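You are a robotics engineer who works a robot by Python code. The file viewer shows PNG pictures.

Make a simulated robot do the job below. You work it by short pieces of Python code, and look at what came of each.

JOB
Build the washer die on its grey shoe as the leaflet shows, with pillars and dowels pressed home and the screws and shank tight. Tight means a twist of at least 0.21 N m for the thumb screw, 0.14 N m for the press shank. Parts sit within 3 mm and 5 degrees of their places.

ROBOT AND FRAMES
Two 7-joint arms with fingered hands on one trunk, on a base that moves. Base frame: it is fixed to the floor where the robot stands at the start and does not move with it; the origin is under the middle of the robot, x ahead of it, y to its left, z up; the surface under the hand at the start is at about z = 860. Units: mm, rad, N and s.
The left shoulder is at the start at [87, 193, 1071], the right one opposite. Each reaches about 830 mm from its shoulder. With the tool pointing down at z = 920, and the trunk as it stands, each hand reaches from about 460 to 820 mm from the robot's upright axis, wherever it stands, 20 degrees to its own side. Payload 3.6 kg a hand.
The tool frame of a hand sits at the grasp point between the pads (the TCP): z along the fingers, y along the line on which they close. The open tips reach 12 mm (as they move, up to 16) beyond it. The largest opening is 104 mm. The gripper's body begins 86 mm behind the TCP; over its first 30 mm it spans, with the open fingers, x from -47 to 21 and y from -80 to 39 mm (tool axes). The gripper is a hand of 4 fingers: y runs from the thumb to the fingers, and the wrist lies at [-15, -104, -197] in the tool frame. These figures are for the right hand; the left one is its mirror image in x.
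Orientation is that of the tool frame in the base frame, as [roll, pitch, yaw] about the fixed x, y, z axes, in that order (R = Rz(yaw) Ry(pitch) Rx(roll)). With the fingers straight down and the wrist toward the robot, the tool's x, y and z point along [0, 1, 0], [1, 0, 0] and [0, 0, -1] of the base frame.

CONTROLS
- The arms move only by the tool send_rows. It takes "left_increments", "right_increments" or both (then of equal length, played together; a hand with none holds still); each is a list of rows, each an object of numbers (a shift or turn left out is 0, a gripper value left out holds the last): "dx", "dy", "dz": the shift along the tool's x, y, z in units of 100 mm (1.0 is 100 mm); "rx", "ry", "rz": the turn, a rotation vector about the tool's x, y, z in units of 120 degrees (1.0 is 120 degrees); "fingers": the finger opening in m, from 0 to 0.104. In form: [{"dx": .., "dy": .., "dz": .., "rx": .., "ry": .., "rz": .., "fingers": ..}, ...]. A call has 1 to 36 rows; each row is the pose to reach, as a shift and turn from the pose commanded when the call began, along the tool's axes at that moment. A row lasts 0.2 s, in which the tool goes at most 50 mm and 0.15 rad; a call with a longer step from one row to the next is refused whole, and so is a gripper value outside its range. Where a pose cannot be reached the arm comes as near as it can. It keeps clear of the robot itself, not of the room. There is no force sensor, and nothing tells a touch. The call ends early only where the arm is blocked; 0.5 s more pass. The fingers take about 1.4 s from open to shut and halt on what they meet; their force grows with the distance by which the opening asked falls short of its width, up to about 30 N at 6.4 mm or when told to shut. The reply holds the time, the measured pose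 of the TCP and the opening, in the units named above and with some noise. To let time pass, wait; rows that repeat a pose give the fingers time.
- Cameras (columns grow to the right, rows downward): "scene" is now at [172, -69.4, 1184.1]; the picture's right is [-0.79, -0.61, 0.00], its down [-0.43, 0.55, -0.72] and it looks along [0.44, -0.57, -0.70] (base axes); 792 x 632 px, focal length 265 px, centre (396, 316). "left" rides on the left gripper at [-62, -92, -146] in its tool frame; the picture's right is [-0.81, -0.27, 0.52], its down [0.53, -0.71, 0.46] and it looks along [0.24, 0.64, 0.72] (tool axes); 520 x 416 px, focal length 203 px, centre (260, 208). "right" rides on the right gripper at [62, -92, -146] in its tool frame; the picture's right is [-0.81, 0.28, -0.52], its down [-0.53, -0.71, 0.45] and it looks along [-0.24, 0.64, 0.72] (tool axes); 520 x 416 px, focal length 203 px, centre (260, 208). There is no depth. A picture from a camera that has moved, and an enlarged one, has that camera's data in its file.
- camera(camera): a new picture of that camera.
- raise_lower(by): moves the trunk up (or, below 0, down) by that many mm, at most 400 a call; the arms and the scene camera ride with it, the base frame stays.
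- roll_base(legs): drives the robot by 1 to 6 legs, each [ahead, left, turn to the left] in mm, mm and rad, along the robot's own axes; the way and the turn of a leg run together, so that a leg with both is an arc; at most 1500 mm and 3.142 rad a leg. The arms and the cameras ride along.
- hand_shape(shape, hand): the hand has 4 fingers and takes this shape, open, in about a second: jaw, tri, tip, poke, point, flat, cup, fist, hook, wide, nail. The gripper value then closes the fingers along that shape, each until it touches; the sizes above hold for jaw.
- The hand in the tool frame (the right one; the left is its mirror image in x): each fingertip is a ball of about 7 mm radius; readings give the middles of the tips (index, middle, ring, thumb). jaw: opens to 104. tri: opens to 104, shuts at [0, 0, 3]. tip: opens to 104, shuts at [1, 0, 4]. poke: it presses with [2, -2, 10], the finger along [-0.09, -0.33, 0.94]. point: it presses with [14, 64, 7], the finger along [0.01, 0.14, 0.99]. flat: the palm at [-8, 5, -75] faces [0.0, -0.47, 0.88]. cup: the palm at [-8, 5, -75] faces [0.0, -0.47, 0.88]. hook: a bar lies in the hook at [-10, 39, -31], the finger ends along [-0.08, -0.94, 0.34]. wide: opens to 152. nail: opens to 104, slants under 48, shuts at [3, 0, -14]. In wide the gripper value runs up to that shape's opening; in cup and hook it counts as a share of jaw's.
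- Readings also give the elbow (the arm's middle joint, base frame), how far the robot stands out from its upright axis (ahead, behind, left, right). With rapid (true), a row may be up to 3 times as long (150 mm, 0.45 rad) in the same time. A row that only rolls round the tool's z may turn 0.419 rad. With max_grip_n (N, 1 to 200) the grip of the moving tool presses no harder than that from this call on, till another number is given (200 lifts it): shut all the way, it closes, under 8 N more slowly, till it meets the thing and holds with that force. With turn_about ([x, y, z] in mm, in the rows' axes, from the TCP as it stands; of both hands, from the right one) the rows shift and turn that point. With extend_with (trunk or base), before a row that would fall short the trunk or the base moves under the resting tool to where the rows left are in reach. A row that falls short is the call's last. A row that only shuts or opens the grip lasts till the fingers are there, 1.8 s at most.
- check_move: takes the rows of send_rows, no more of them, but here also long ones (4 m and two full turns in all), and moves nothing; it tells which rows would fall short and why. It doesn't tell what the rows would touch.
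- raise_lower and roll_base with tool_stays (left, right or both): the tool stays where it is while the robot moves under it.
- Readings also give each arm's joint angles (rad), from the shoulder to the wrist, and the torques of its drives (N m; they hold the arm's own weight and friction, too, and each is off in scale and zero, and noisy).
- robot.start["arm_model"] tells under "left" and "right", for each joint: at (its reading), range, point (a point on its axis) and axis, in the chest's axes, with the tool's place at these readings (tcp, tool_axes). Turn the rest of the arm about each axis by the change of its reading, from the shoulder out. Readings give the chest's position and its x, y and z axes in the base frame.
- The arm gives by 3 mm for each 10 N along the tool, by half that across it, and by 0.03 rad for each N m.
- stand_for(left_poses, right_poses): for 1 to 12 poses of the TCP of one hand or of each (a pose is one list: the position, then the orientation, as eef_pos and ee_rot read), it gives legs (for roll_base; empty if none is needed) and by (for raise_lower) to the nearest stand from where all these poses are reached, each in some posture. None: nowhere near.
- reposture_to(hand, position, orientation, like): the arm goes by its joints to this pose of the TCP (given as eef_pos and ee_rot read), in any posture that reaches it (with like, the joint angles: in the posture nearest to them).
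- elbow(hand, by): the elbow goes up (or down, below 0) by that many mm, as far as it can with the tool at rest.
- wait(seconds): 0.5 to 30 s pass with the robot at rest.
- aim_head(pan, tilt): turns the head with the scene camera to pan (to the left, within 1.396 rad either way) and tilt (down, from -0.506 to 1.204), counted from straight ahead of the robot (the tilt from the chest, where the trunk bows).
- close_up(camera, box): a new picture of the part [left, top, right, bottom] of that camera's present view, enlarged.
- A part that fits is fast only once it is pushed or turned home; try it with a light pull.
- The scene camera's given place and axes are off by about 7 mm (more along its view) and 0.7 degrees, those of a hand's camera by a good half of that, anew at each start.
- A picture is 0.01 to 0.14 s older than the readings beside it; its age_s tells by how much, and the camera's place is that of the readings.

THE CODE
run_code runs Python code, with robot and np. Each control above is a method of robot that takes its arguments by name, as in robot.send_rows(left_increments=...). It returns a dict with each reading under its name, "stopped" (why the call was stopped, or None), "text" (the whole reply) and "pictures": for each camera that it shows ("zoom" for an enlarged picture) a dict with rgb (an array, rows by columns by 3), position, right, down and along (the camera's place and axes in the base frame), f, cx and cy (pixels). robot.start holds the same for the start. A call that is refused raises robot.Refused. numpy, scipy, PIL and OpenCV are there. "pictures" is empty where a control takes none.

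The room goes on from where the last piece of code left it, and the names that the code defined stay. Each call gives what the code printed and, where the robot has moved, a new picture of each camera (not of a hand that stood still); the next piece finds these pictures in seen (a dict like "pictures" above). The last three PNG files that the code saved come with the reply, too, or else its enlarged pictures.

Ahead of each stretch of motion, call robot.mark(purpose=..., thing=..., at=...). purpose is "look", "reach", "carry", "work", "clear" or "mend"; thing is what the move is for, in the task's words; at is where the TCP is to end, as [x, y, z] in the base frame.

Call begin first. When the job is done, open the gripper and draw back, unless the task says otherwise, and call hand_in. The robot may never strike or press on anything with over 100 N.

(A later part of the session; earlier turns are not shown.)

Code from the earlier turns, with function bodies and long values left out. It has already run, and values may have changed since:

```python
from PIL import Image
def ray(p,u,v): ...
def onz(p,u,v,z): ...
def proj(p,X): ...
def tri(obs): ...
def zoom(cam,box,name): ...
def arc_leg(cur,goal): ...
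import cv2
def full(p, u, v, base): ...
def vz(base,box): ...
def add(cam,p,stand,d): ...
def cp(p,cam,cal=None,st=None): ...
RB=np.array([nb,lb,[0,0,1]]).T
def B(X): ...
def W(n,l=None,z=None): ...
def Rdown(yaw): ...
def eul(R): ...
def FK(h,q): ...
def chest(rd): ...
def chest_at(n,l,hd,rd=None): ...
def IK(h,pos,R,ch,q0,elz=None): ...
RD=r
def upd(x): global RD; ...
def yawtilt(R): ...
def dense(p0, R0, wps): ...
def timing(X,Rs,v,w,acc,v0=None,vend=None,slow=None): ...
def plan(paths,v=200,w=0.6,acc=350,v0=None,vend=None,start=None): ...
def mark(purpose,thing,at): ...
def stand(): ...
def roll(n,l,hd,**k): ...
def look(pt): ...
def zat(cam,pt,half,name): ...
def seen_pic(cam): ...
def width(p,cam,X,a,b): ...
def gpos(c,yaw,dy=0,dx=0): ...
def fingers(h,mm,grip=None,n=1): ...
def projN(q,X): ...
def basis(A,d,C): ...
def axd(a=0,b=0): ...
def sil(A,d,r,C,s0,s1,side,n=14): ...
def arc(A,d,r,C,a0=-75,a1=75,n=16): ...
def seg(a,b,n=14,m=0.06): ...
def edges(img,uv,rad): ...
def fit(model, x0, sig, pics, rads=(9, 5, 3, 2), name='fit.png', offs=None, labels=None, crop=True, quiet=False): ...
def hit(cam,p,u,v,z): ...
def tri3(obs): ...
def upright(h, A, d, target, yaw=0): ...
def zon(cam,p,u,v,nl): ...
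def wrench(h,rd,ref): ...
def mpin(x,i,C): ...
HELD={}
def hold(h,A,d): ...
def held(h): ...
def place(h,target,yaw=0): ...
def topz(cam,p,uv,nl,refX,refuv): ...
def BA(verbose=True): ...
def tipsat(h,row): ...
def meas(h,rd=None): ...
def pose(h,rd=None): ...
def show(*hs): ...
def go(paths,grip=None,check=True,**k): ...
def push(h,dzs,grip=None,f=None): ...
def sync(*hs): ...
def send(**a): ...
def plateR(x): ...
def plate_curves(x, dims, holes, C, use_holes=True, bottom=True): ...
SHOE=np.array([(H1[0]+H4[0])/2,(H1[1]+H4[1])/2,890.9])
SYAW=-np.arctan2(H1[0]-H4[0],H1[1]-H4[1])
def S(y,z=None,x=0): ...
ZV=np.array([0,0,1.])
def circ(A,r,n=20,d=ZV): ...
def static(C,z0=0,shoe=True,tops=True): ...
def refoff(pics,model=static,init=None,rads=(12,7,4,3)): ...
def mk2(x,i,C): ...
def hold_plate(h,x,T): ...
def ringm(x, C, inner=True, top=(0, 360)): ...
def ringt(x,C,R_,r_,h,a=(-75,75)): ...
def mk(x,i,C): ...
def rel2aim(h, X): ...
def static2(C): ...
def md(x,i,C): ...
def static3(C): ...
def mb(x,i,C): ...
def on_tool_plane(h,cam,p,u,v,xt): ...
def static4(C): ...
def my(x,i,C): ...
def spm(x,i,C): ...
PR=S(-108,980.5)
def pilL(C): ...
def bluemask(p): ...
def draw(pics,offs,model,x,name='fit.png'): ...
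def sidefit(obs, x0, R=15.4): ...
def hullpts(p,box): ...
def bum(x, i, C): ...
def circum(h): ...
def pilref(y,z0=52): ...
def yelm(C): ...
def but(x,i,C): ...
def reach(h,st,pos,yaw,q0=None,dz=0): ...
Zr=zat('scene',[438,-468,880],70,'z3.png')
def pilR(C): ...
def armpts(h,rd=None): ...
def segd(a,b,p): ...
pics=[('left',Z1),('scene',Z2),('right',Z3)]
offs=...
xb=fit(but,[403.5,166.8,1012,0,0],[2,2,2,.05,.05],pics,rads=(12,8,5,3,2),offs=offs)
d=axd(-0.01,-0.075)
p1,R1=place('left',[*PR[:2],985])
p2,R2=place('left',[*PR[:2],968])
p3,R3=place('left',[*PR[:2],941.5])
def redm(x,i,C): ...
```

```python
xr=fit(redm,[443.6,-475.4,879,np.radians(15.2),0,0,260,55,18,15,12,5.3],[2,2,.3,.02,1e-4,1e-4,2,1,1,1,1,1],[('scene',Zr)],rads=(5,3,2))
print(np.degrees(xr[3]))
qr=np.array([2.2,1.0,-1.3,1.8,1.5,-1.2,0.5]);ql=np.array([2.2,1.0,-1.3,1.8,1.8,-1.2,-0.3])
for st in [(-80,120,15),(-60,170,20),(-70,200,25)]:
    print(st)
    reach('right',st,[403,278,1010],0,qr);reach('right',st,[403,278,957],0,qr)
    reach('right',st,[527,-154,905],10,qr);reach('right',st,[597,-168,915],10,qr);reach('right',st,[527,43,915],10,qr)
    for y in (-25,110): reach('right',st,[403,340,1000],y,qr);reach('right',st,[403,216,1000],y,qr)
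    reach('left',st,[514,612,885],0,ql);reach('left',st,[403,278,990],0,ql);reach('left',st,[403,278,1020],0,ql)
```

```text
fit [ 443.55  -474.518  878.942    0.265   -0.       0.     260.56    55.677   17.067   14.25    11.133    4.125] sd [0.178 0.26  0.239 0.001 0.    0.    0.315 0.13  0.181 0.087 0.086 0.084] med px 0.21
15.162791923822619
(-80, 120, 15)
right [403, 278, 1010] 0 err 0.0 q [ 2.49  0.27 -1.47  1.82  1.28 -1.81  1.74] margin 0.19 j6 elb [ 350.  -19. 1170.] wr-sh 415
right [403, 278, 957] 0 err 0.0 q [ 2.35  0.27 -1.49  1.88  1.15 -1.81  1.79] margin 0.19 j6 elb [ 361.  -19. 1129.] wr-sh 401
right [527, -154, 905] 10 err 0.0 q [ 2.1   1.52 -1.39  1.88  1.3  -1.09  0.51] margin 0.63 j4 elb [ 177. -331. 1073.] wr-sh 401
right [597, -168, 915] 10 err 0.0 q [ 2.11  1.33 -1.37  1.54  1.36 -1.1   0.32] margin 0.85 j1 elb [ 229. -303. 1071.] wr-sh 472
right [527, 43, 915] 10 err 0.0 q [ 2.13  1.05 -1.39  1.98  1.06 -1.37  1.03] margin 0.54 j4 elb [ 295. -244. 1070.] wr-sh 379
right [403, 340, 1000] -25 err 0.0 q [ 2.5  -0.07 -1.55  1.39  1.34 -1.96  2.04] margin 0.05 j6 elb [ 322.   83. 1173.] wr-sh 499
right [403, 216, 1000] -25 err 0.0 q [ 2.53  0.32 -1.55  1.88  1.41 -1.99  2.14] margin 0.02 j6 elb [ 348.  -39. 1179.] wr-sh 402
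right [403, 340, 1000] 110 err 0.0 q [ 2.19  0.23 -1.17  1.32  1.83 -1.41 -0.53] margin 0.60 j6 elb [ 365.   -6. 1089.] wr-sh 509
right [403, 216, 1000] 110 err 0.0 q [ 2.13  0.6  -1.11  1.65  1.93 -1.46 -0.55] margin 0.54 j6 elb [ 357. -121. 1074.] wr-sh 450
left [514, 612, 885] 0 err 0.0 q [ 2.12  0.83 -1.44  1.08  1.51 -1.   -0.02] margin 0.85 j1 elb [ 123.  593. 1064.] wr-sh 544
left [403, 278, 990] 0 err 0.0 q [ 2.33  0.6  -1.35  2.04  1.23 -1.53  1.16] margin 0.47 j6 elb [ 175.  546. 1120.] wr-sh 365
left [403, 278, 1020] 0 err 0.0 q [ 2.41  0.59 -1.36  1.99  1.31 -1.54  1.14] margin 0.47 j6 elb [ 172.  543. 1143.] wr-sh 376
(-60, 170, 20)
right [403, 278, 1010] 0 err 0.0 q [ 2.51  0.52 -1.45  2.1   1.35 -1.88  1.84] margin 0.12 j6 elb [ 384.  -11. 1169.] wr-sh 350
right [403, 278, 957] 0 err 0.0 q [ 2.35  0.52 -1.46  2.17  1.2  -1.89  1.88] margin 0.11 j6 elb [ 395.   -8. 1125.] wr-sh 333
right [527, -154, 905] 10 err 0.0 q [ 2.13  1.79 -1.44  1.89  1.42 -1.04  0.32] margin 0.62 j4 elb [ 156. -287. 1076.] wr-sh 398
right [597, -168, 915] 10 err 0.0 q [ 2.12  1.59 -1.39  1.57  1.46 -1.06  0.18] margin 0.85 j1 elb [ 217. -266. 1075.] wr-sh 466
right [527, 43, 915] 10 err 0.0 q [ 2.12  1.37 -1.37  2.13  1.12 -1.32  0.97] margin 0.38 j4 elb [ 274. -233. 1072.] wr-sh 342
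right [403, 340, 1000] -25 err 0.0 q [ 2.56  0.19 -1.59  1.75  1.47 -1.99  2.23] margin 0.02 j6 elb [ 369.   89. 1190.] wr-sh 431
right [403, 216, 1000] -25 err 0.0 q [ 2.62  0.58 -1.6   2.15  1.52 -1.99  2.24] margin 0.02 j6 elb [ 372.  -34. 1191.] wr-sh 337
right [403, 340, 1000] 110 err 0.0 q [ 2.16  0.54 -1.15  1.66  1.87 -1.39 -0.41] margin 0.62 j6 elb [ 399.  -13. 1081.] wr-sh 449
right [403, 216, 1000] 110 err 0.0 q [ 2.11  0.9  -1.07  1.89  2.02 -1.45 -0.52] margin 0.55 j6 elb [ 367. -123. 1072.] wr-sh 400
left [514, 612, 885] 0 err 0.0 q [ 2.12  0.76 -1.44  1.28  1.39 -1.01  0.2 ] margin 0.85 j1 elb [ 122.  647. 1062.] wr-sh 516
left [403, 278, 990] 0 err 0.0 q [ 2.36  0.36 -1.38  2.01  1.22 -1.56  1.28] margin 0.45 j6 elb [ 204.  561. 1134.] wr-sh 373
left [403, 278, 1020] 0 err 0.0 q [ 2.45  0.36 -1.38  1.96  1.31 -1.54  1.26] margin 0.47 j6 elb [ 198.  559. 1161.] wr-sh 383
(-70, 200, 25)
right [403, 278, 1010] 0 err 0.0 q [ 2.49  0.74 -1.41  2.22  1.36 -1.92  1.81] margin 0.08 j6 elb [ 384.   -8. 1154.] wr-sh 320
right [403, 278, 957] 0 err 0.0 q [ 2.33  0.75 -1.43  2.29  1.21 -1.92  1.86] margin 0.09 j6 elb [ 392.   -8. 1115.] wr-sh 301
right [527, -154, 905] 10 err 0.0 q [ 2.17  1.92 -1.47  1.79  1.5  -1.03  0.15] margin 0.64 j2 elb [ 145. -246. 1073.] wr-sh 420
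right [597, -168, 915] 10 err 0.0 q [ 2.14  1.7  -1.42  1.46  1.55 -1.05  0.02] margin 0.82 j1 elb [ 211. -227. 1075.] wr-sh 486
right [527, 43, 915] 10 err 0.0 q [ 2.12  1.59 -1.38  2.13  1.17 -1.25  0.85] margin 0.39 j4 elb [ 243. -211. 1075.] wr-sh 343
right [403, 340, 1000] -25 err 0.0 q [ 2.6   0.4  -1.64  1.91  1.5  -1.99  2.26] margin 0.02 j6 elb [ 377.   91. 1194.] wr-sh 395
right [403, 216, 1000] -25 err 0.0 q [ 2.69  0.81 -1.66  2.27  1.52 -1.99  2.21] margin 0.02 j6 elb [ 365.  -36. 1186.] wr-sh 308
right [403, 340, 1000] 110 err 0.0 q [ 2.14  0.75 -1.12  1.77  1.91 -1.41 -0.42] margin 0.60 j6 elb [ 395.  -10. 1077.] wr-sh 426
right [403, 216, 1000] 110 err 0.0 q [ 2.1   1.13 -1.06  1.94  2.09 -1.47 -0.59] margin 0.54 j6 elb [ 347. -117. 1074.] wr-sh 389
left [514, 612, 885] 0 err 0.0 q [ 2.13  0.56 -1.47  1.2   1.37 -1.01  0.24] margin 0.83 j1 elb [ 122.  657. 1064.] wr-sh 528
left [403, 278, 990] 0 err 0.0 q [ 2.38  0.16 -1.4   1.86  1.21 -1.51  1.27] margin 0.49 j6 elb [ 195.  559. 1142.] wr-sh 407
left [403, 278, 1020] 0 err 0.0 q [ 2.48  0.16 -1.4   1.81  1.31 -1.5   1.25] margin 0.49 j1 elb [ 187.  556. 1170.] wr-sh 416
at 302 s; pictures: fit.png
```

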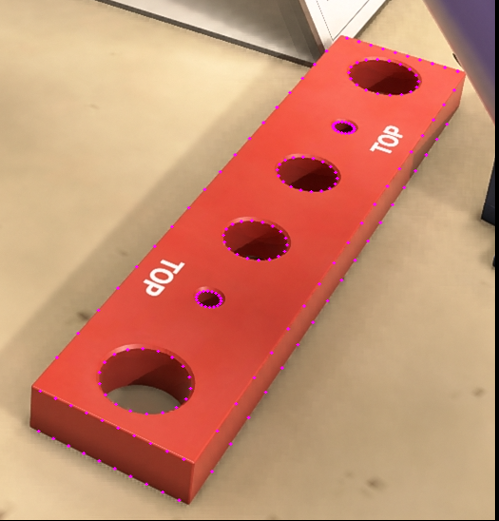

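```python
print('die leaflet corner',hit('scene',Zr,443,143,861))
pa=B(pose('left')[0])
mark('clear','brass bush on the right pillar',[529,354,1030])
fingers('left',44)
go({'left':[([*pa[:2],1028],-50,48,22),([529,354,1030],-62,48,0)]},v=220)
Z3=zat('scene',[403,278,945],100,'z3.png')
look([470,-400,880])
mark('reach','red plate',[443.5,-474.5,874])
go({'right':[([446,-470,985],15.2,76,60),([443.5,-474.5,908],15.2,76,0)]},v=240)
Z1=zoom('right',[90,120,420,384],'z1.png');Z2=zat('scene',[443.5,-474.5,880],70,'z2.png')
```

```text
die leaflet corner [ 514.799 -601.477  861.   ]
left t 303.6 pos [402.1 169.9 958.7] yaw -49.9 lean [-0.4 -4.1] | meas-aim [-0.7 -0.1  1.2] [ 0.2 -0.2  0.1] w 43.1 tri elbow [ 115.  441. 1104.]
   tips [[-9.0, 28.8, 4.4], [8.8, 29.5, 4.2], [24.8, -6.9, -54.8], [0.0, -29.0, 3.3]] q [2.457, 1.196, -1.604, 2.154, 1.957, -1.026, -0.183] tq [9.64, -1.68, 6.14, -1.15, 0.18, 0.55, -0.07]
left t 306.0 pos [ 529.9  354.1 1030.4] yaw -62.1 lean [ 0.1 -0.1] | meas-aim [0.9 0.1 0.4] [-0.1 -0.1 -0.1] w 46.3 tri elbow [ 227.  386. 1134.]
   tips [[-9.3, 30.9, 4.0], [8.7, 30.9, 3.9], [24.8, -6.9, -54.8], [0.0, -32.8, 3.3]] q [2.454, 0.782, -1.511, 0.885, 2.173, -1.637, -1.112] tq [15.81, -1.63, 4.59, 0.23, 0.47, 0.24, -0.02]
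right t 311.2 pos [ 443.9 -474.8  906.5] yaw 15.2 lean [-0.2  0. ] | meas-aim [ 0.4 -0.3 -1.5] [ 0.   0.2 -0. ] w 76.2 tri elbow [  60. -538. 1068.]
   tips [[9.1, 44.5, 3.6], [-9.2, 45.0, 4.2], [-25.1, -7.5, -55.4], [0.2, -45.5, 2.1]] q [2.185, 2.218, -1.445, 2.14, 1.695, -1.049, -0.094] tq [-1.28, 0.41, 6.68, -0.88, 0.07, 0.64, 0.04]
at 311 s; pictures: scene, right, left, z3.png, z1.png, z2.png
```

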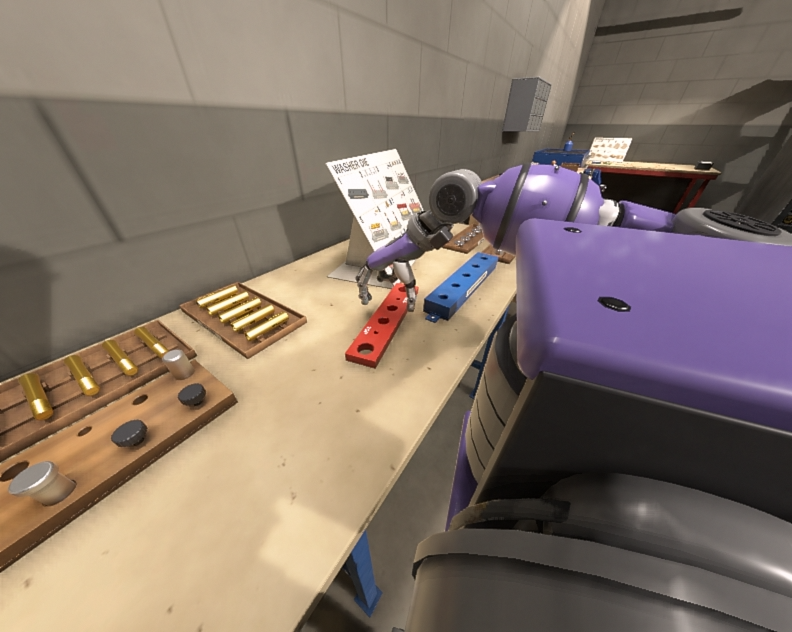

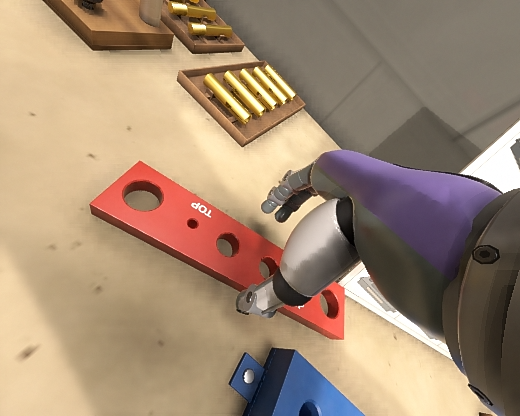

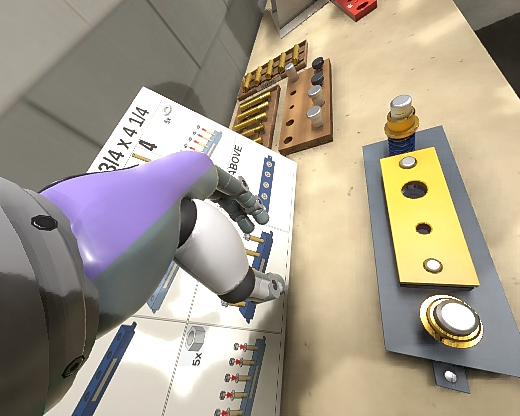

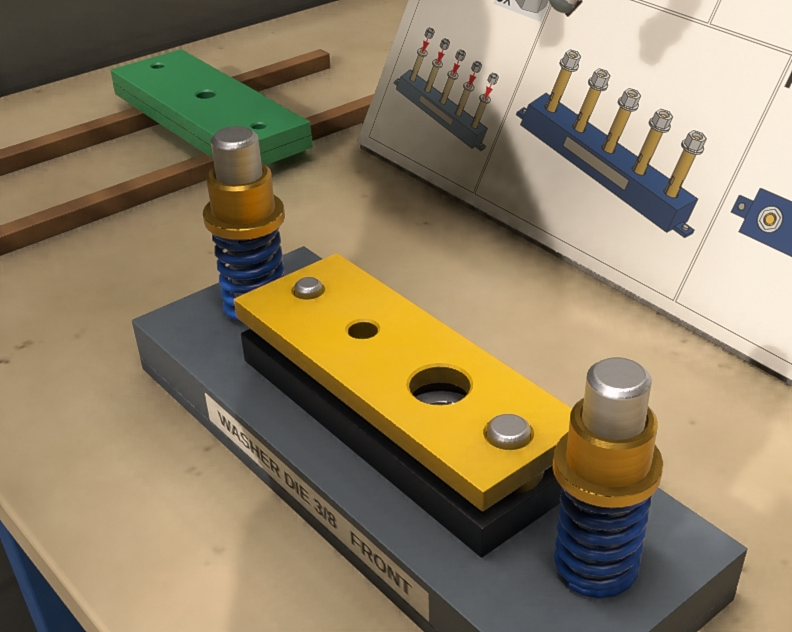

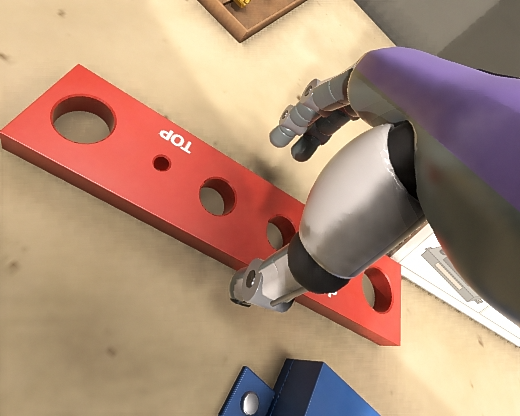

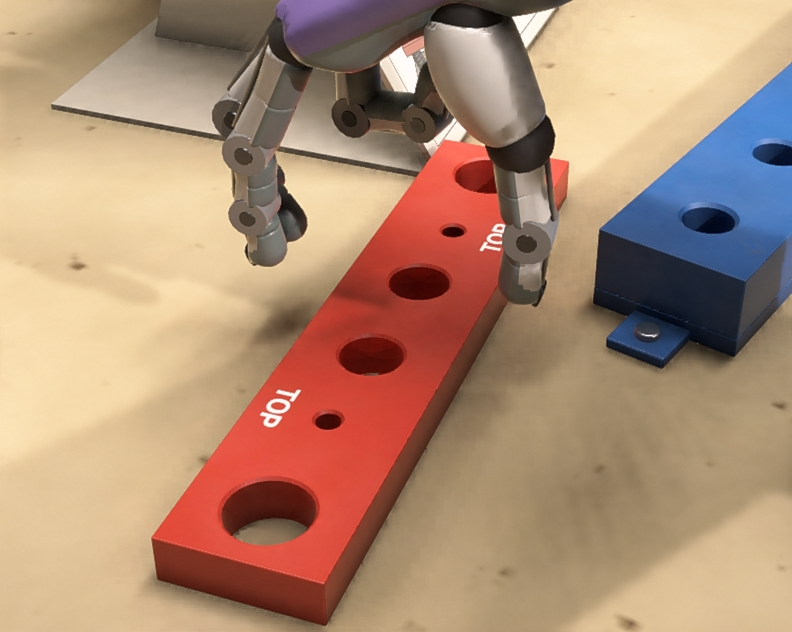

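```python
x0=xr.copy()
xa=fit(redm,x0,[3,3,2,.02,1e-4,1e-4,.5,.3,1,.5,.5,.5],[('right',Z1),('scene',Z2)],rads=(7,5,3,2))
xl=fit(redm,xa,[3,3,2,.02,1e-4,1e-4,.01,.01,.01,.01,.01,.01],[('right',Z1)],rads=(4,3,2),name=None)
print(np.degrees(xa[3]),np.degrees(xl[3]),rel2aim('right',xl[:3]))
Zl=zoom('scene',[310,140,450,252],'z1.png')
```

```text
fit [ 443.563 -474.76   878.969    0.264   -0.       0.     263.292   56.275   15.474   14.318   11.105    4.101] sd [0.106 0.132 0.141 0.001 0.    0.    0.428 0.184 0.254 0.079 0.086 0.084] med px 0.36
fit [ 442.045 -475.353  880.002    0.263   -0.       0.     263.292   56.275   15.474   14.319   11.105    4.102] sd [0.122 0.099 0.175 0.001 0.    0.    0.01  0.01  0.01  0.01  0.01  0.01 ] med px 0.27
15.14231072514613 15.047240566297647 [ 441.676 -475.091  881.497]
at 311 s; pictures: fit.png, z1.png
```

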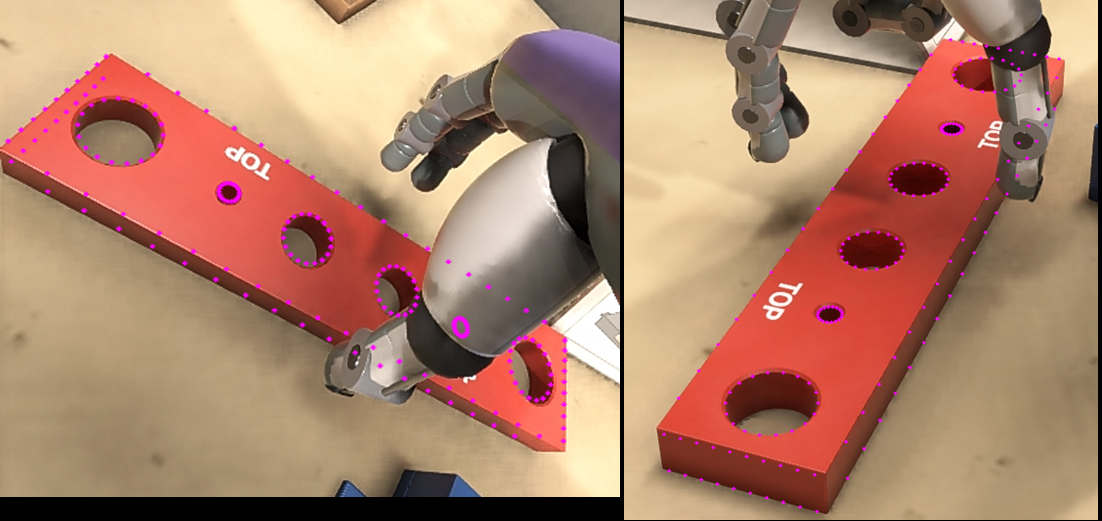

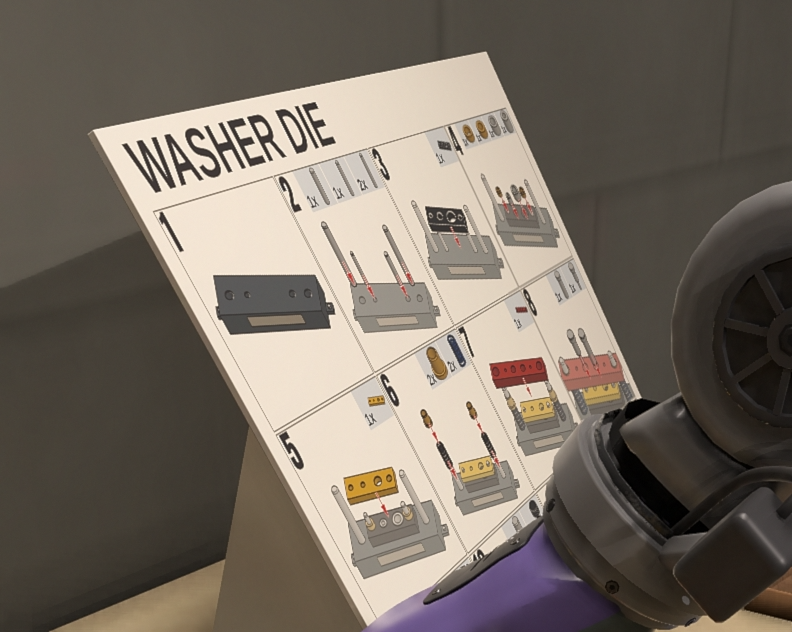

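```python
g=gpos([442.7,-475.0,874.3],15.1,dy=-0.4)
mark('reach','red plate',g)
go({'right':[(g,15.1,72,0)]},v=80)
RD0=RD
fingers('right',0,grip=27)
Z2=zat('scene',[443.5,-474.5,880],45,'z2.png');Z1=zat('right',[443.5,-474.5,875],70,'z1.png')
```

```text
right t 312.4 pos [ 444.4 -474.4  873.5] yaw 15.2 lean [-0.2  0. ] | meas-aim [ 1.3  0.5 -0.8] [0.  0.2 0.1] w 72.8 tri elbow [  58. -539. 1070.]
   tips [[9.7, 43.1, 3.4], [-9.1, 42.9, 4.2], [-24.9, -7.4, -55.4], [0.2, -44.2, 3.5]] q [2.169, 2.229, -1.555, 2.147, 1.646, -0.941, -0.11] tq [-1.42, 0.2, 6.51, -0.46, -0.01, 0.7, 0.03]
right t 314.1 pos [ 444.  -474.7  873.3] yaw 15.2 lean [-0.2  0. ] | meas-aim [ 0.9  0.2 -1. ] [0.  0.2 0.1] w 50.0 tri elbow [  58. -539. 1070.]
   tips [[8.6, 33.2, 4.0], [-8.8, 33.1, 3.0], [-24.9, -6.8, -56.9], [0.1, -31.7, 3.1]] q [2.169, 2.231, -1.555, 2.147, 1.646, -0.941, -0.11] tq [-0.14, 0.29, 6.86, -0.59, 0.19, 0.9, 0.02]
at 314 s; pictures: scene, right, z2.png, z1.png
```

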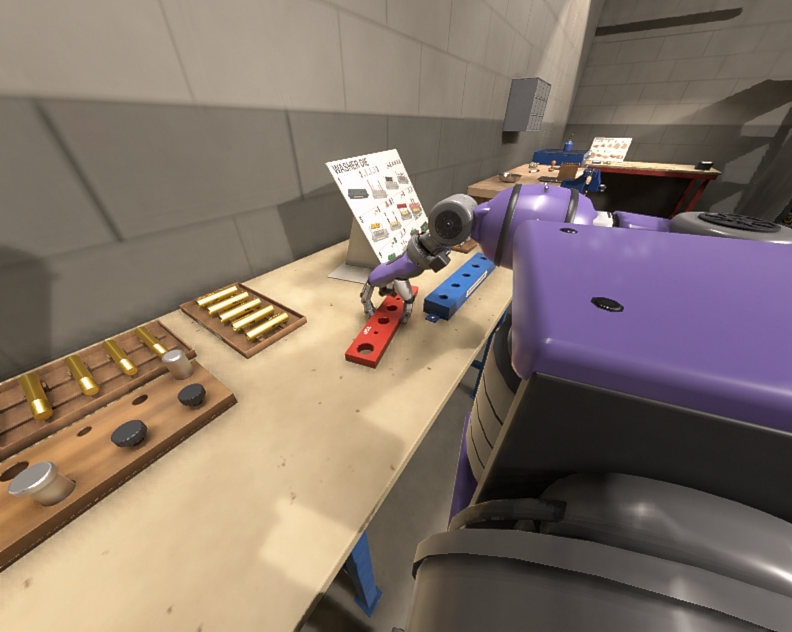

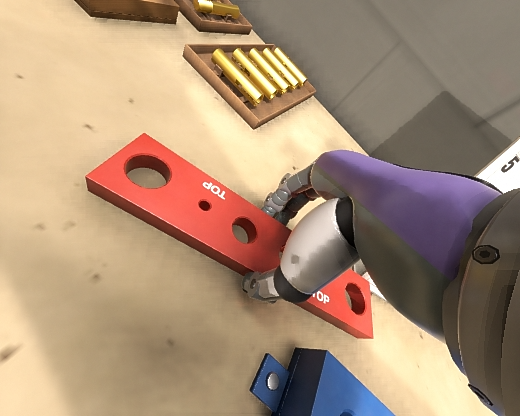

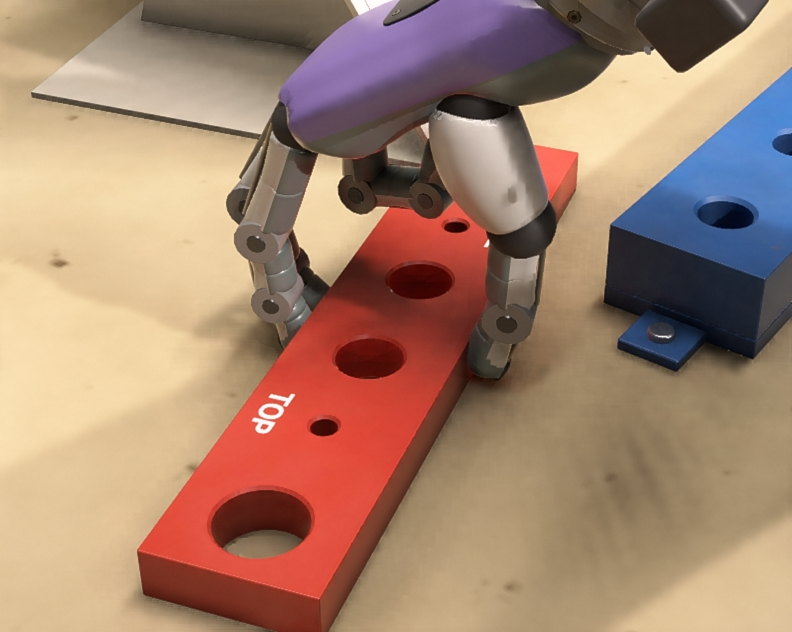

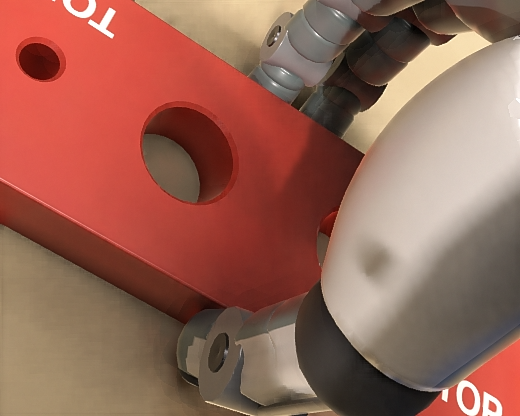

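```python
pa=B(pose('right')[0])
mark('carry','red plate onto the bushes',[403,278,958])
go({'right':[([pa[0],pa[1],pa[2]+25],15.1,None,0)]},v=50,acc=150)
print(wrench('right',RD,RD0))
Z1=robot.camera(camera='right')['pictures']['right'];Z2=zat('scene',[443.5,-474.5,900],70,'z2.png')
xa2=fit(redm,[*xa[:2],902,*xa[3:]],[3,3,5,.02,.03,.03,.01,.01,.01,.01,.01,.01],[('right',Z1),('scene',Z2)],rads=(14,9,5,3,2))
print('top above TCP',xa2[2]-B(meas('right')[0])[2],'leans deg',np.degrees(xa2[3:6]))
```

```text
right t 316.1 pos [ 443.3 -474.2  900.9] yaw 15.2 lean [-0.2  0. ] | meas-aim [0.2 0.7 1.6] [0.  0.2 0.1] w 40.5 tri elbow [  60. -539. 1068.]
   tips [[8.5, 29.6, 3.8], [-8.3, 31.0, 4.5], [-24.7, -3.9, -66.1], [0.2, -27.2, 2.4]] q [2.169, 2.227, -1.454, 2.143, 1.695, -1.023, -0.101] tq [0.01, -0.1, 8.66, -0.86, 0.14, 1.3, 0.12]
(array([ 1. , -0.5,  6.2]), array([0.1 , 0.23, 0.05]))
fit [ 444.129 -475.656  902.873    0.279    0.02    -0.014  263.292   56.276   15.475   14.319   11.105    4.101] sd [0.099 0.106 0.107 0.001 0.004 0.001 0.01  0.01  0.011 0.01  0.01  0.01 ] med px 0.28
top above TCP 1.9728208355668357 leans deg [15.967  1.135 -0.801]
at 316 s; pictures: scene, right, z2.png, fit.png
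```

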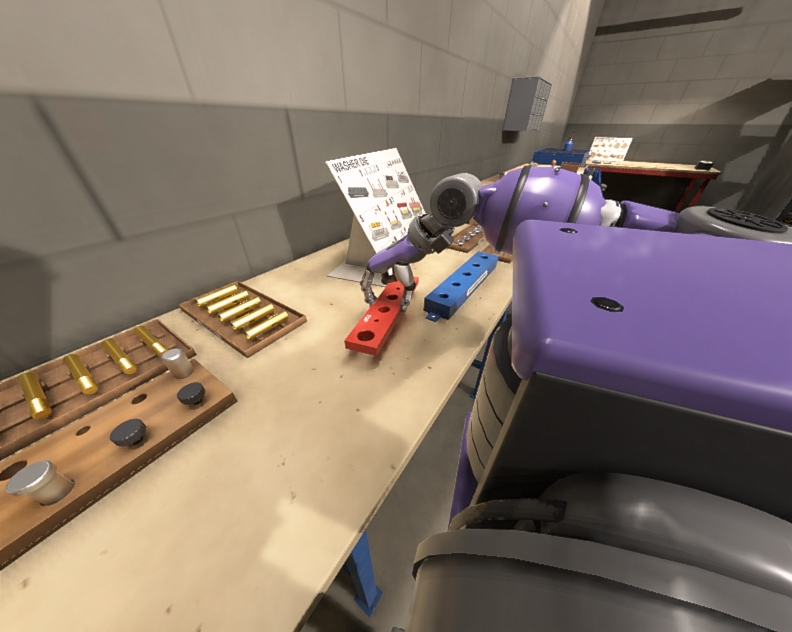

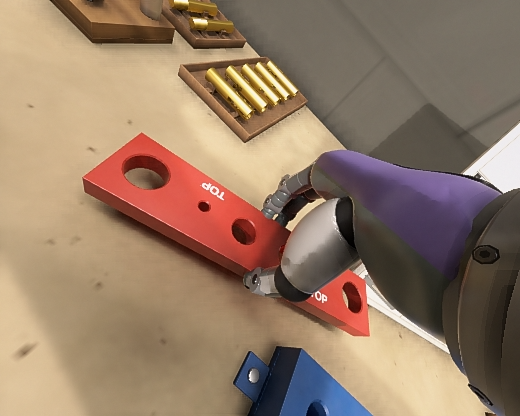

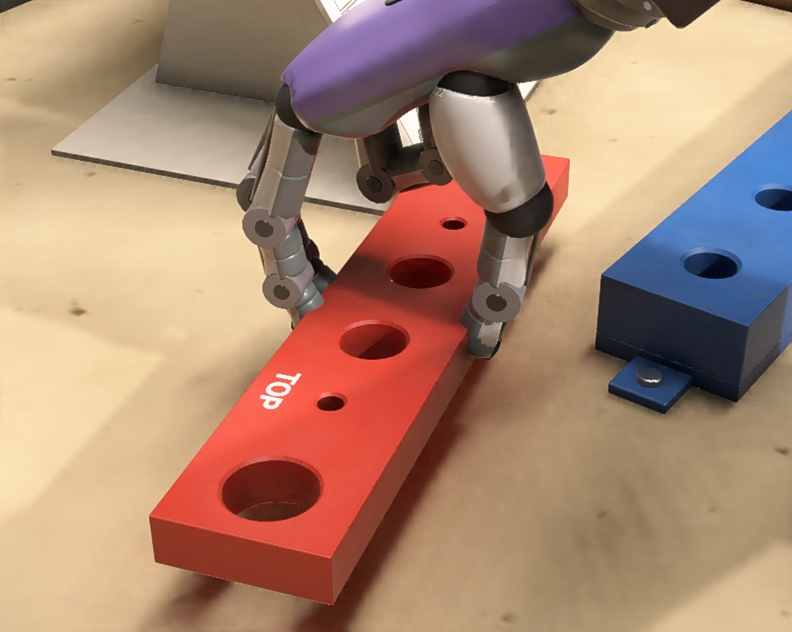

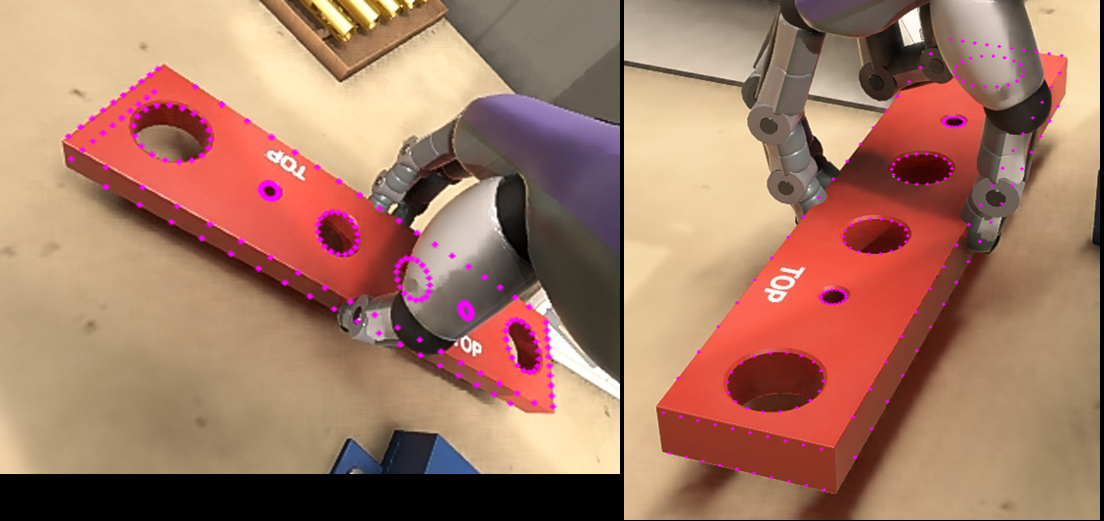

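```python
def inhand(h,p,x0,model,sig):
    x=fit(model,x0,sig,[(h,p)],rads=(6,4,3,2),name=None,quiet=True);pm,Rm=meas(h)
    c_=Rm.T@(W(x[:3])-pm);Rp=Rm.T@RB@plateR(x);print('plate top centre in tool',np.round(c_,1),'long axis',np.round(Rp[:,1],3),'normal',np.round(Rp[:,2],3));return x
sg=[3,3,3,.02,.03,.03,.01,.01,.01,.01,.01,.01]
x1=inhand('right',Z1,xa2,redm,sg)
upd(robot.wait(seconds=1.0));show('right')
Z1b=robot.camera(camera='right')['pictures']['right']
x2=inhand('right',Z1b,xa2,redm,sg)
Z2=zat('scene',[443.5,-474.5,900],20,'z2.png');Z3=zat('right',[443.5,-474.5,900],60,'z3.png')
```

```text
plate top centre in tool [-2.1 -0.2 -3. ] long axis [ 1.    -0.014 -0.021] normal [-0.021  0.015 -1.   ]
right t 317.1 pos [ 443.6 -474.   900.8] yaw 15.2 lean [-0.2  0. ] | meas-aim [0.5 0.9 1.5] [0.  0.2 0.1] w 40.5 tri elbow [  57. -539. 1070.]
   tips [[8.5, 29.6, 3.8], [-8.3, 31.0, 4.5], [-24.7, -3.9, -66.1], [0.9, -28.8, 2.9]] q [2.169, 2.225, -1.454, 2.143, 1.695, -1.023, -0.099] tq [0.36, 0.22, 8.74, -1.03, 0.24, 1.21, 0.09]
plate top centre in tool [-1.7 -0.3 -3.2] long axis [ 1.     0.003 -0.023] normal [-0.023  0.014 -1.   ]
at 317 s; pictures: scene, z2.png, z3.png
```

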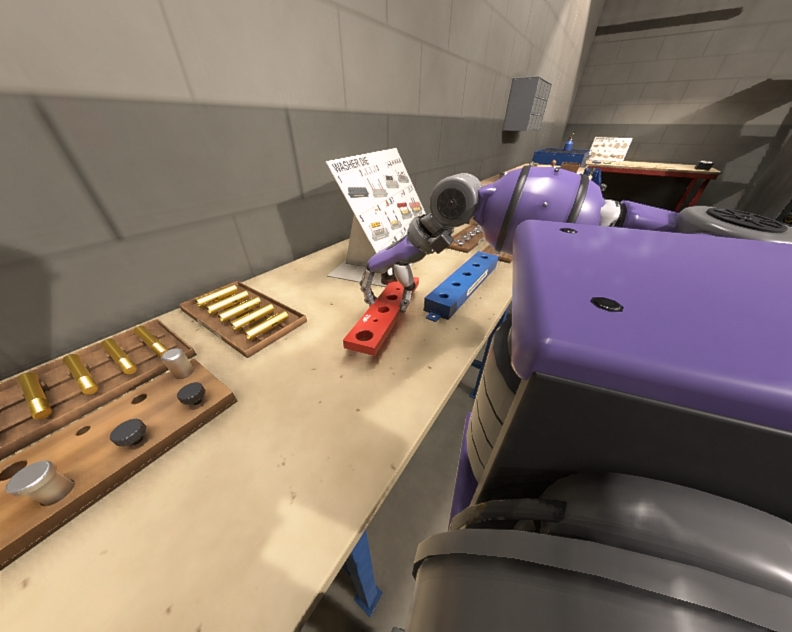

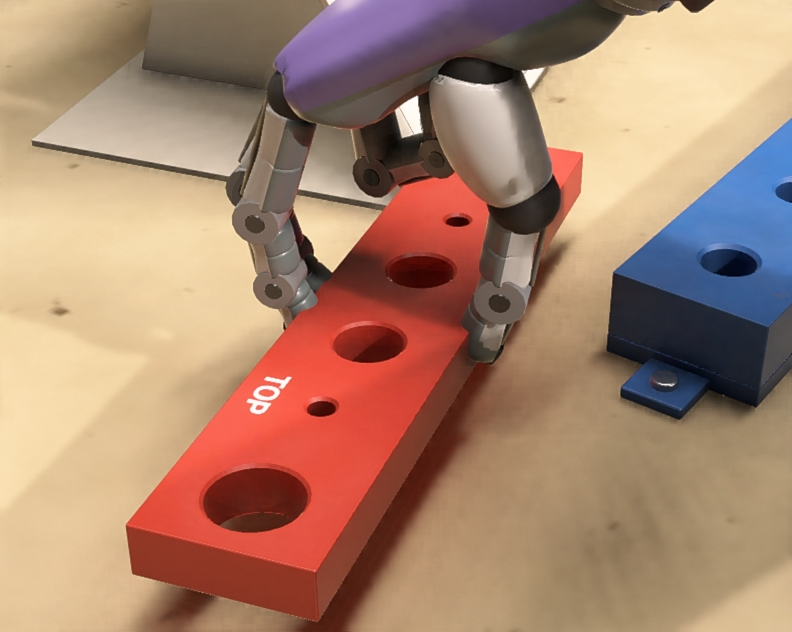

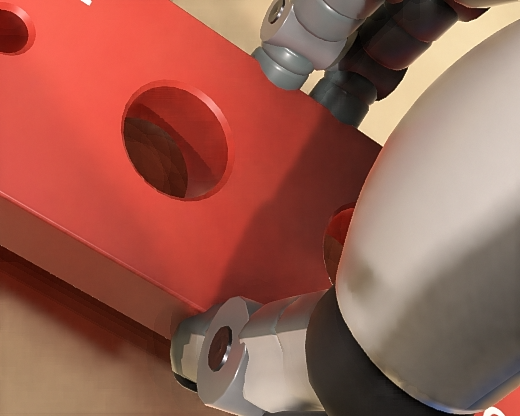

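```python
Z1c=robot.camera(camera='right')['pictures']['right']
x3=inhand('right',Z1c,xa2,redm,sg)
def redmask(p):
    a=p['rgb'].astype(float);return (a[...,0]>a[...,1]*1.9)&(a[...,0]>a[...,2]*1.9)
im=np.stack([redmask(Z1),redmask(Z1b),redmask(Z1c)],-1).astype(np.uint8)*255
Image.fromarray(cv2.resize(im[100:360,60:400],None,fx=3,fy=3,interpolation=cv2.INTER_NEAREST)).save('z1.png')
```

```text
plate top centre in tool [-1.7 -0.3 -3.2] long axis [ 1.     0.003 -0.023] normal [-0.023  0.014 -1.   ]
at 317 s; pictures: z1.png
```

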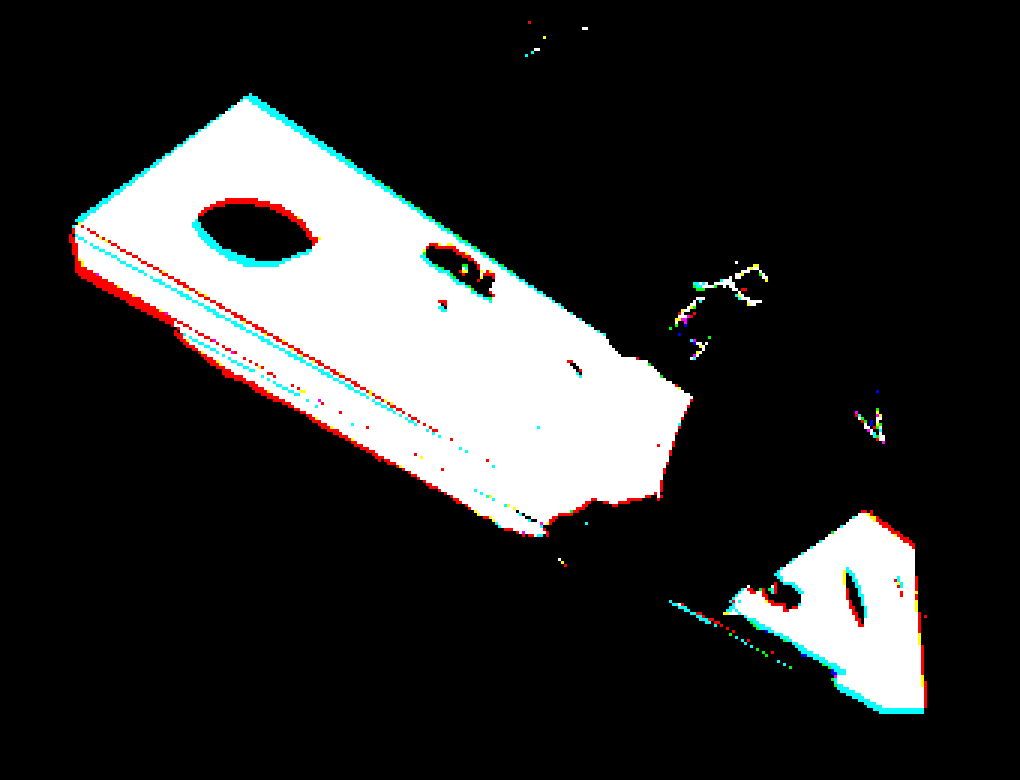

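```python
pa=B(pose('right')[0])
go({'right':[([pa[0]+10,pa[1]+10,950],15.1,None,0)]},v=90,acc=200)
roll(-80,120,15);print(stand());sync();show()
look([430,278,930])
Z1=robot.camera(camera='right')['pictures']['right']
pm,Rm=meas('right');x0=np.array([*B(pm+Rm@[-1.7,-.3,-3.2]),np.radians(yawtilt(Rm)[0]),0.02,-0.02,*xa2[6:]])
x3=inhand('right',Z1,x0,redm,sg)
```

```text
right t 318.3 pos [ 453.7 -464.3  948.3] yaw 15.2 lean [-0.2  0. ] | meas-aim [ 0.6  0.6 -1.7] [0.  0.2 0.1] w 39.9 tri elbow [  80. -543. 1074.]
   tips [[8.5, 29.6, 3.8], [-8.3, 31.0, 4.5], [-24.7, -3.9, -66.1], [0.9, -28.8, 2.9]] q [2.164, 2.161, -1.279, 2.121, 1.744, -1.164, -0.03] tq [0.69, 0.01, 8.45, -1.98, 0.21, 1.13, 0.09]
(np.float64(-79.4), np.float64(119.9), np.float64(15.24))
aim left [ 424.8  553.8 1029. ] -61.32 [ 0.21 -0.02]
aim right [ 358.3 -265.4  949. ] 15.91 [-0.08 -0.07]
left t 320.9 pos [ 425.1  554.  1030.8] yaw -61.4 lean [ 0.3 -0. ] | meas-aim [0.3 0.2 1.8] [ 0.  -0.1 -0.1] w 46.3 tri elbow [ 121.  580. 1134.]
   tips [[-9.3, 30.9, 4.0], [8.7, 30.9, 3.9], [24.8, -6.9, -54.8], [0.0, -32.8, 3.3]] q [2.459, 0.784, -1.511, 0.89, 2.171, -1.635, -1.108] tq [15.7, -2.1, 4.83, -0.01, 0.51, 0.13, -0.05]
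right t 320.9 pos [ 358.6 -265.3  949.5] yaw 15.9 lean [-0.  -0.1] | meas-aim [0.2 0.1 0.5] [-0.1 -0.1 -0. ] w 39.9 tri elbow [ -14. -349. 1074.]
   tips [[8.5, 29.6, 3.8], [-8.3, 31.0, 4.5], [-24.7, -3.9, -66.1], [0.9, -28.8, 2.9]] q [2.164, 2.162, -1.278, 2.121, 1.745, -1.164, -0.03] tq [1.13, 0.43, 8.44, -1.89, 0.27, 1.18, 0.04]
plate top centre in tool [ 0.  -1.1 -3.7] long axis [ 1.    -0.01  -0.021] normal [-0.021  0.009 -1.   ]
at 323 s; pictures: scene, right, left
```

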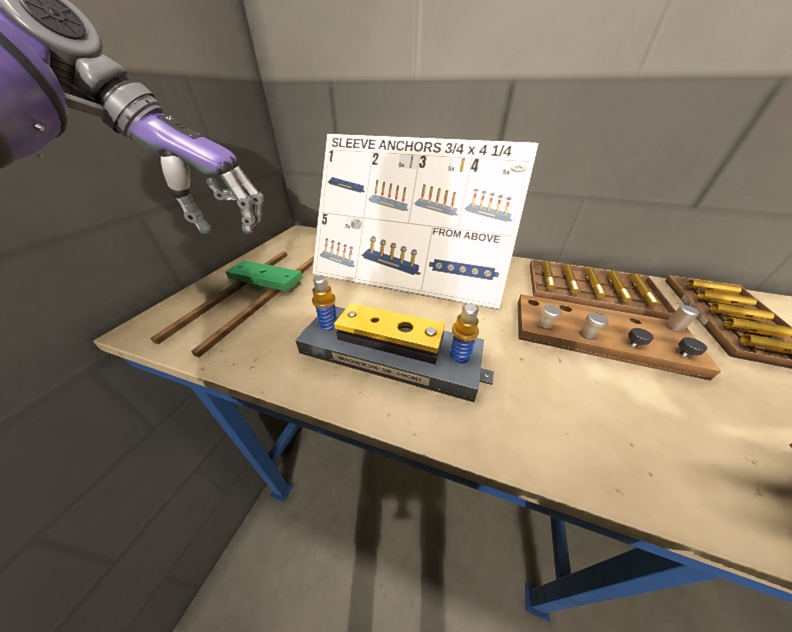

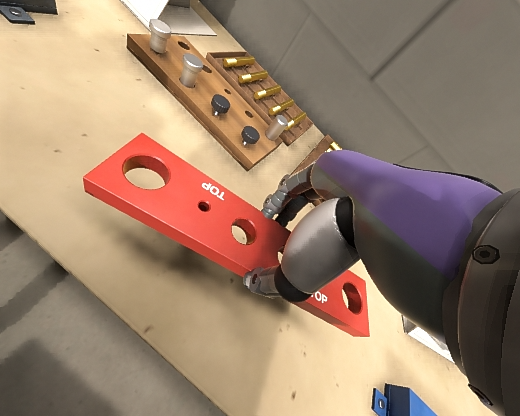

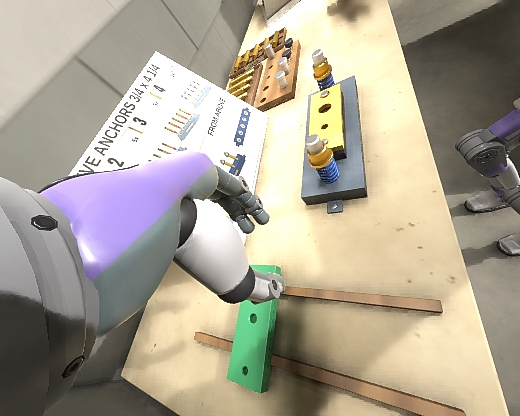

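```python
Zs0=zat('scene',[403,278,950],100,'z1.png');Zl0=zat('left',[403,300,950],70,'z2.png')
TR=17.5
HELD['right']=(np.array([-1.2,-0.6,-3.3])+TR*np.array([0.022,-0.012,1.]),np.array([-0.022,0.012,-1.])/np.linalg.norm([-0.022,0.012,-1.]))
yaw_now=yawtilt(pose('right')[1])[0]+0.3
ph,Rh=place('right',[*SHOE[:2],989.5],np.degrees(SYAW)-yaw_now);print(ph,yawtilt(Rh),np.degrees(SYAW))
mark('carry','red plate onto the bushes',ph)
go({'right':[([420,-130,1020],8,None,90),([420,60,1020],2,None,90),([*ph[:2],1018],Rh,None,12),(ph,Rh,None,0)]},v=190,acc=220,w=0.4)
Z1=robot.camera(camera='right')['pictures']['right'];Z2=zat('scene',[403,278,960],105,'z2.png');Z3=zat('left',[403,300,970],75,'z3.png')
```

```text
[ 403.954  278.804 1003.687] (np.float64(-0.43213033060884853), array([ 0.678, -1.265])) -0.13838594257490153
right t 327.4 pos [ 405.1  279.2 1003.5] yaw -0.1 lean [ 0.7 -1.2] | meas-aim [ 1.1  0.4 -0.2] [ 0.1 -0.   0.3] w 39.9 tri elbow [ 348.  -17. 1170.]
   tips [[8.5, 29.6, 3.8], [-10.5, 30.1, 2.3], [-24.7, -3.9, -66.1], [0.9, -29.6, 3.6]] q [2.543, 0.255, -1.522, 1.805, 1.306, -1.792, 1.742] tq [17.39, 2.25, 8.0, -2.9, -1.31, -0.14, 0.1]
at 327 s; pictures: scene, right, z1.png, z2.png, z3.png
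```

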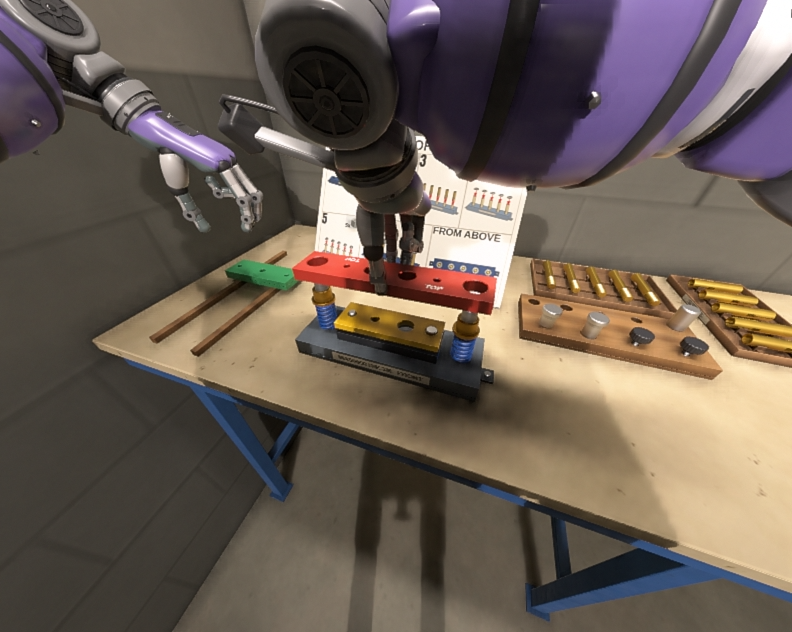

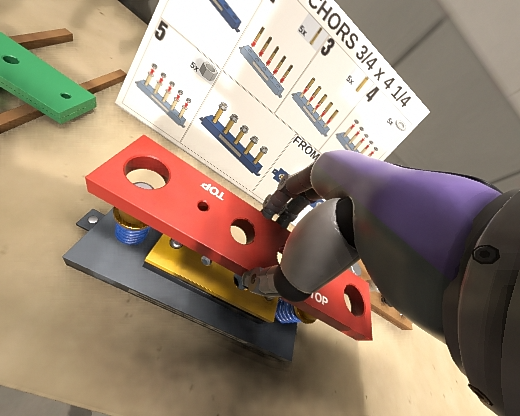

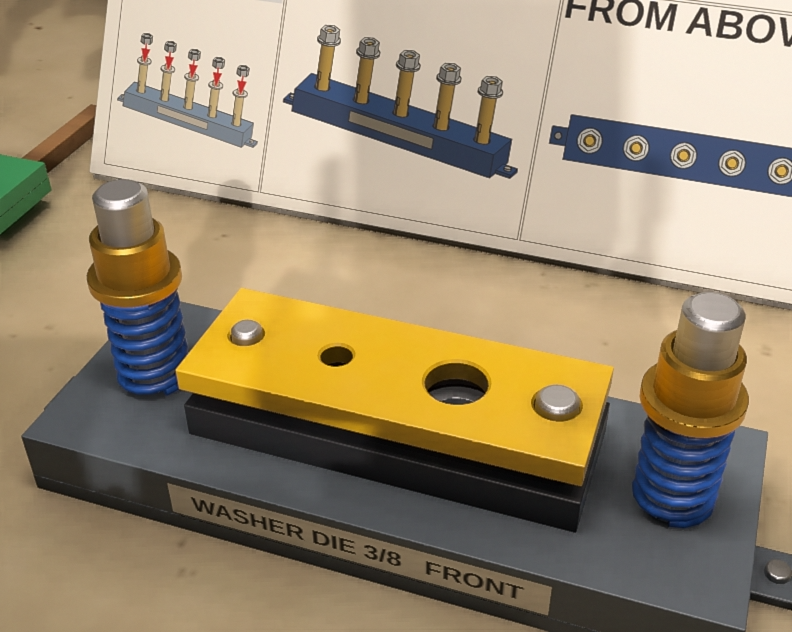

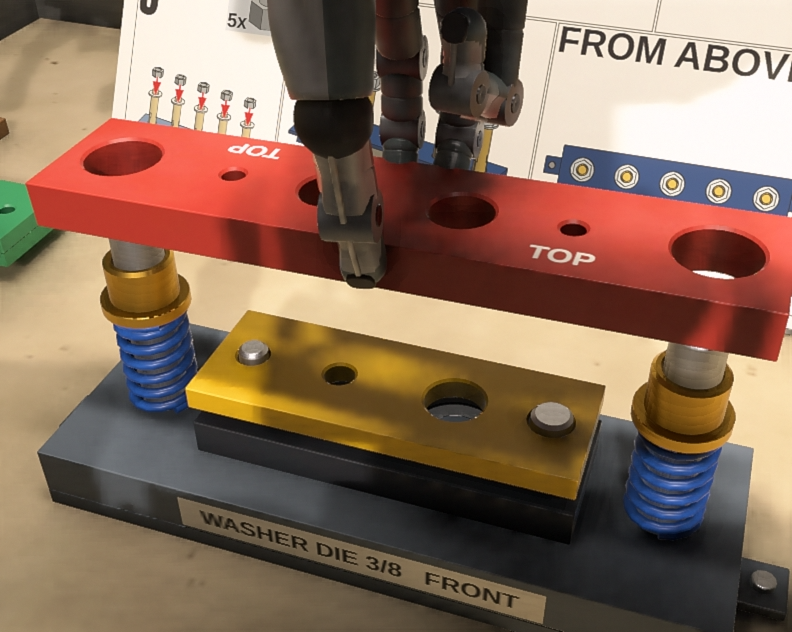

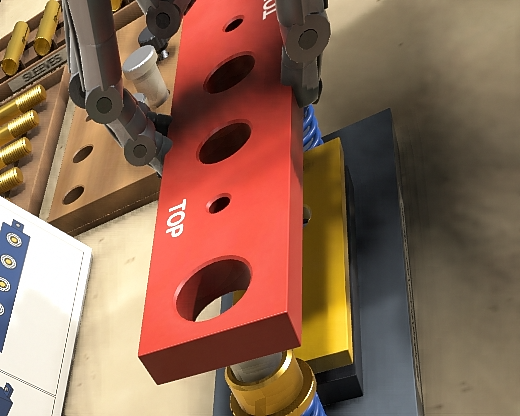

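```python
pics=[('right',Z1),('scene',Z2),('left',Z3)]
def ref5(C):
    o=plate_curves([*SHOE,SYAW,0,0],(279.6,99.7,29),[],C,use_holes=False)+yelm(C)
    for y in (108,-108): o+=[sil(S(y),ZV,10,C,73,84,1,10),sil(S(y),ZV,10,C,73,84,-1,10)]
    return o
offs=refoff(pics,ref5)
def redm2(x,i,C): return plate_curves(x,(x[6],x[7],x[8]),[(108,x[9]),(-108,x[9]),(24,x[10]),(-24,x[10]),(62,x[11]),(-62,x[11])],C,bottom=[[0],[0],[1]][i])
xh=fit(redm2,[*SHOE[:2],1007,0,0,0,262,55.8,17.5,14.3,11.1,4.1],[3,3,3,.02,.03,.03,1,.5,1,.5,.5,.5],pics,rads=(12,8,5,3,2),offs=offs)
print('off',xh[:2]-SHOE[:2],'deg',np.degrees(xh[3:6]),np.degrees(SYAW))
draw(pics,offs,lambda x,i,C: ref5(C),None,'z1.png')
```

```text
right off [-3.9  2.3] inl 43 / 96 sd [0.34 0.28]
scene off [-0.6  0.2] inl 111 / 135 sd [0.17 0.16]
left off [3.2 0.1] inl 42 / 80 sd [0.24 0.4 ]
fit [ 406.069  278.28  1006.969   -0.016    0.       0.028  261.973   57.45    17.004   14.308   11.146    4.104] sd [0.096 0.091 0.077 0.001 0.005 0.001 0.416 0.4   0.152 0.117 0.111 0.101] med px 0.66
off [2.763 0.598] deg [-0.906  0.001  1.576] -0.13838594257490153
at 327 s; pictures: fit.png, z1.png
```

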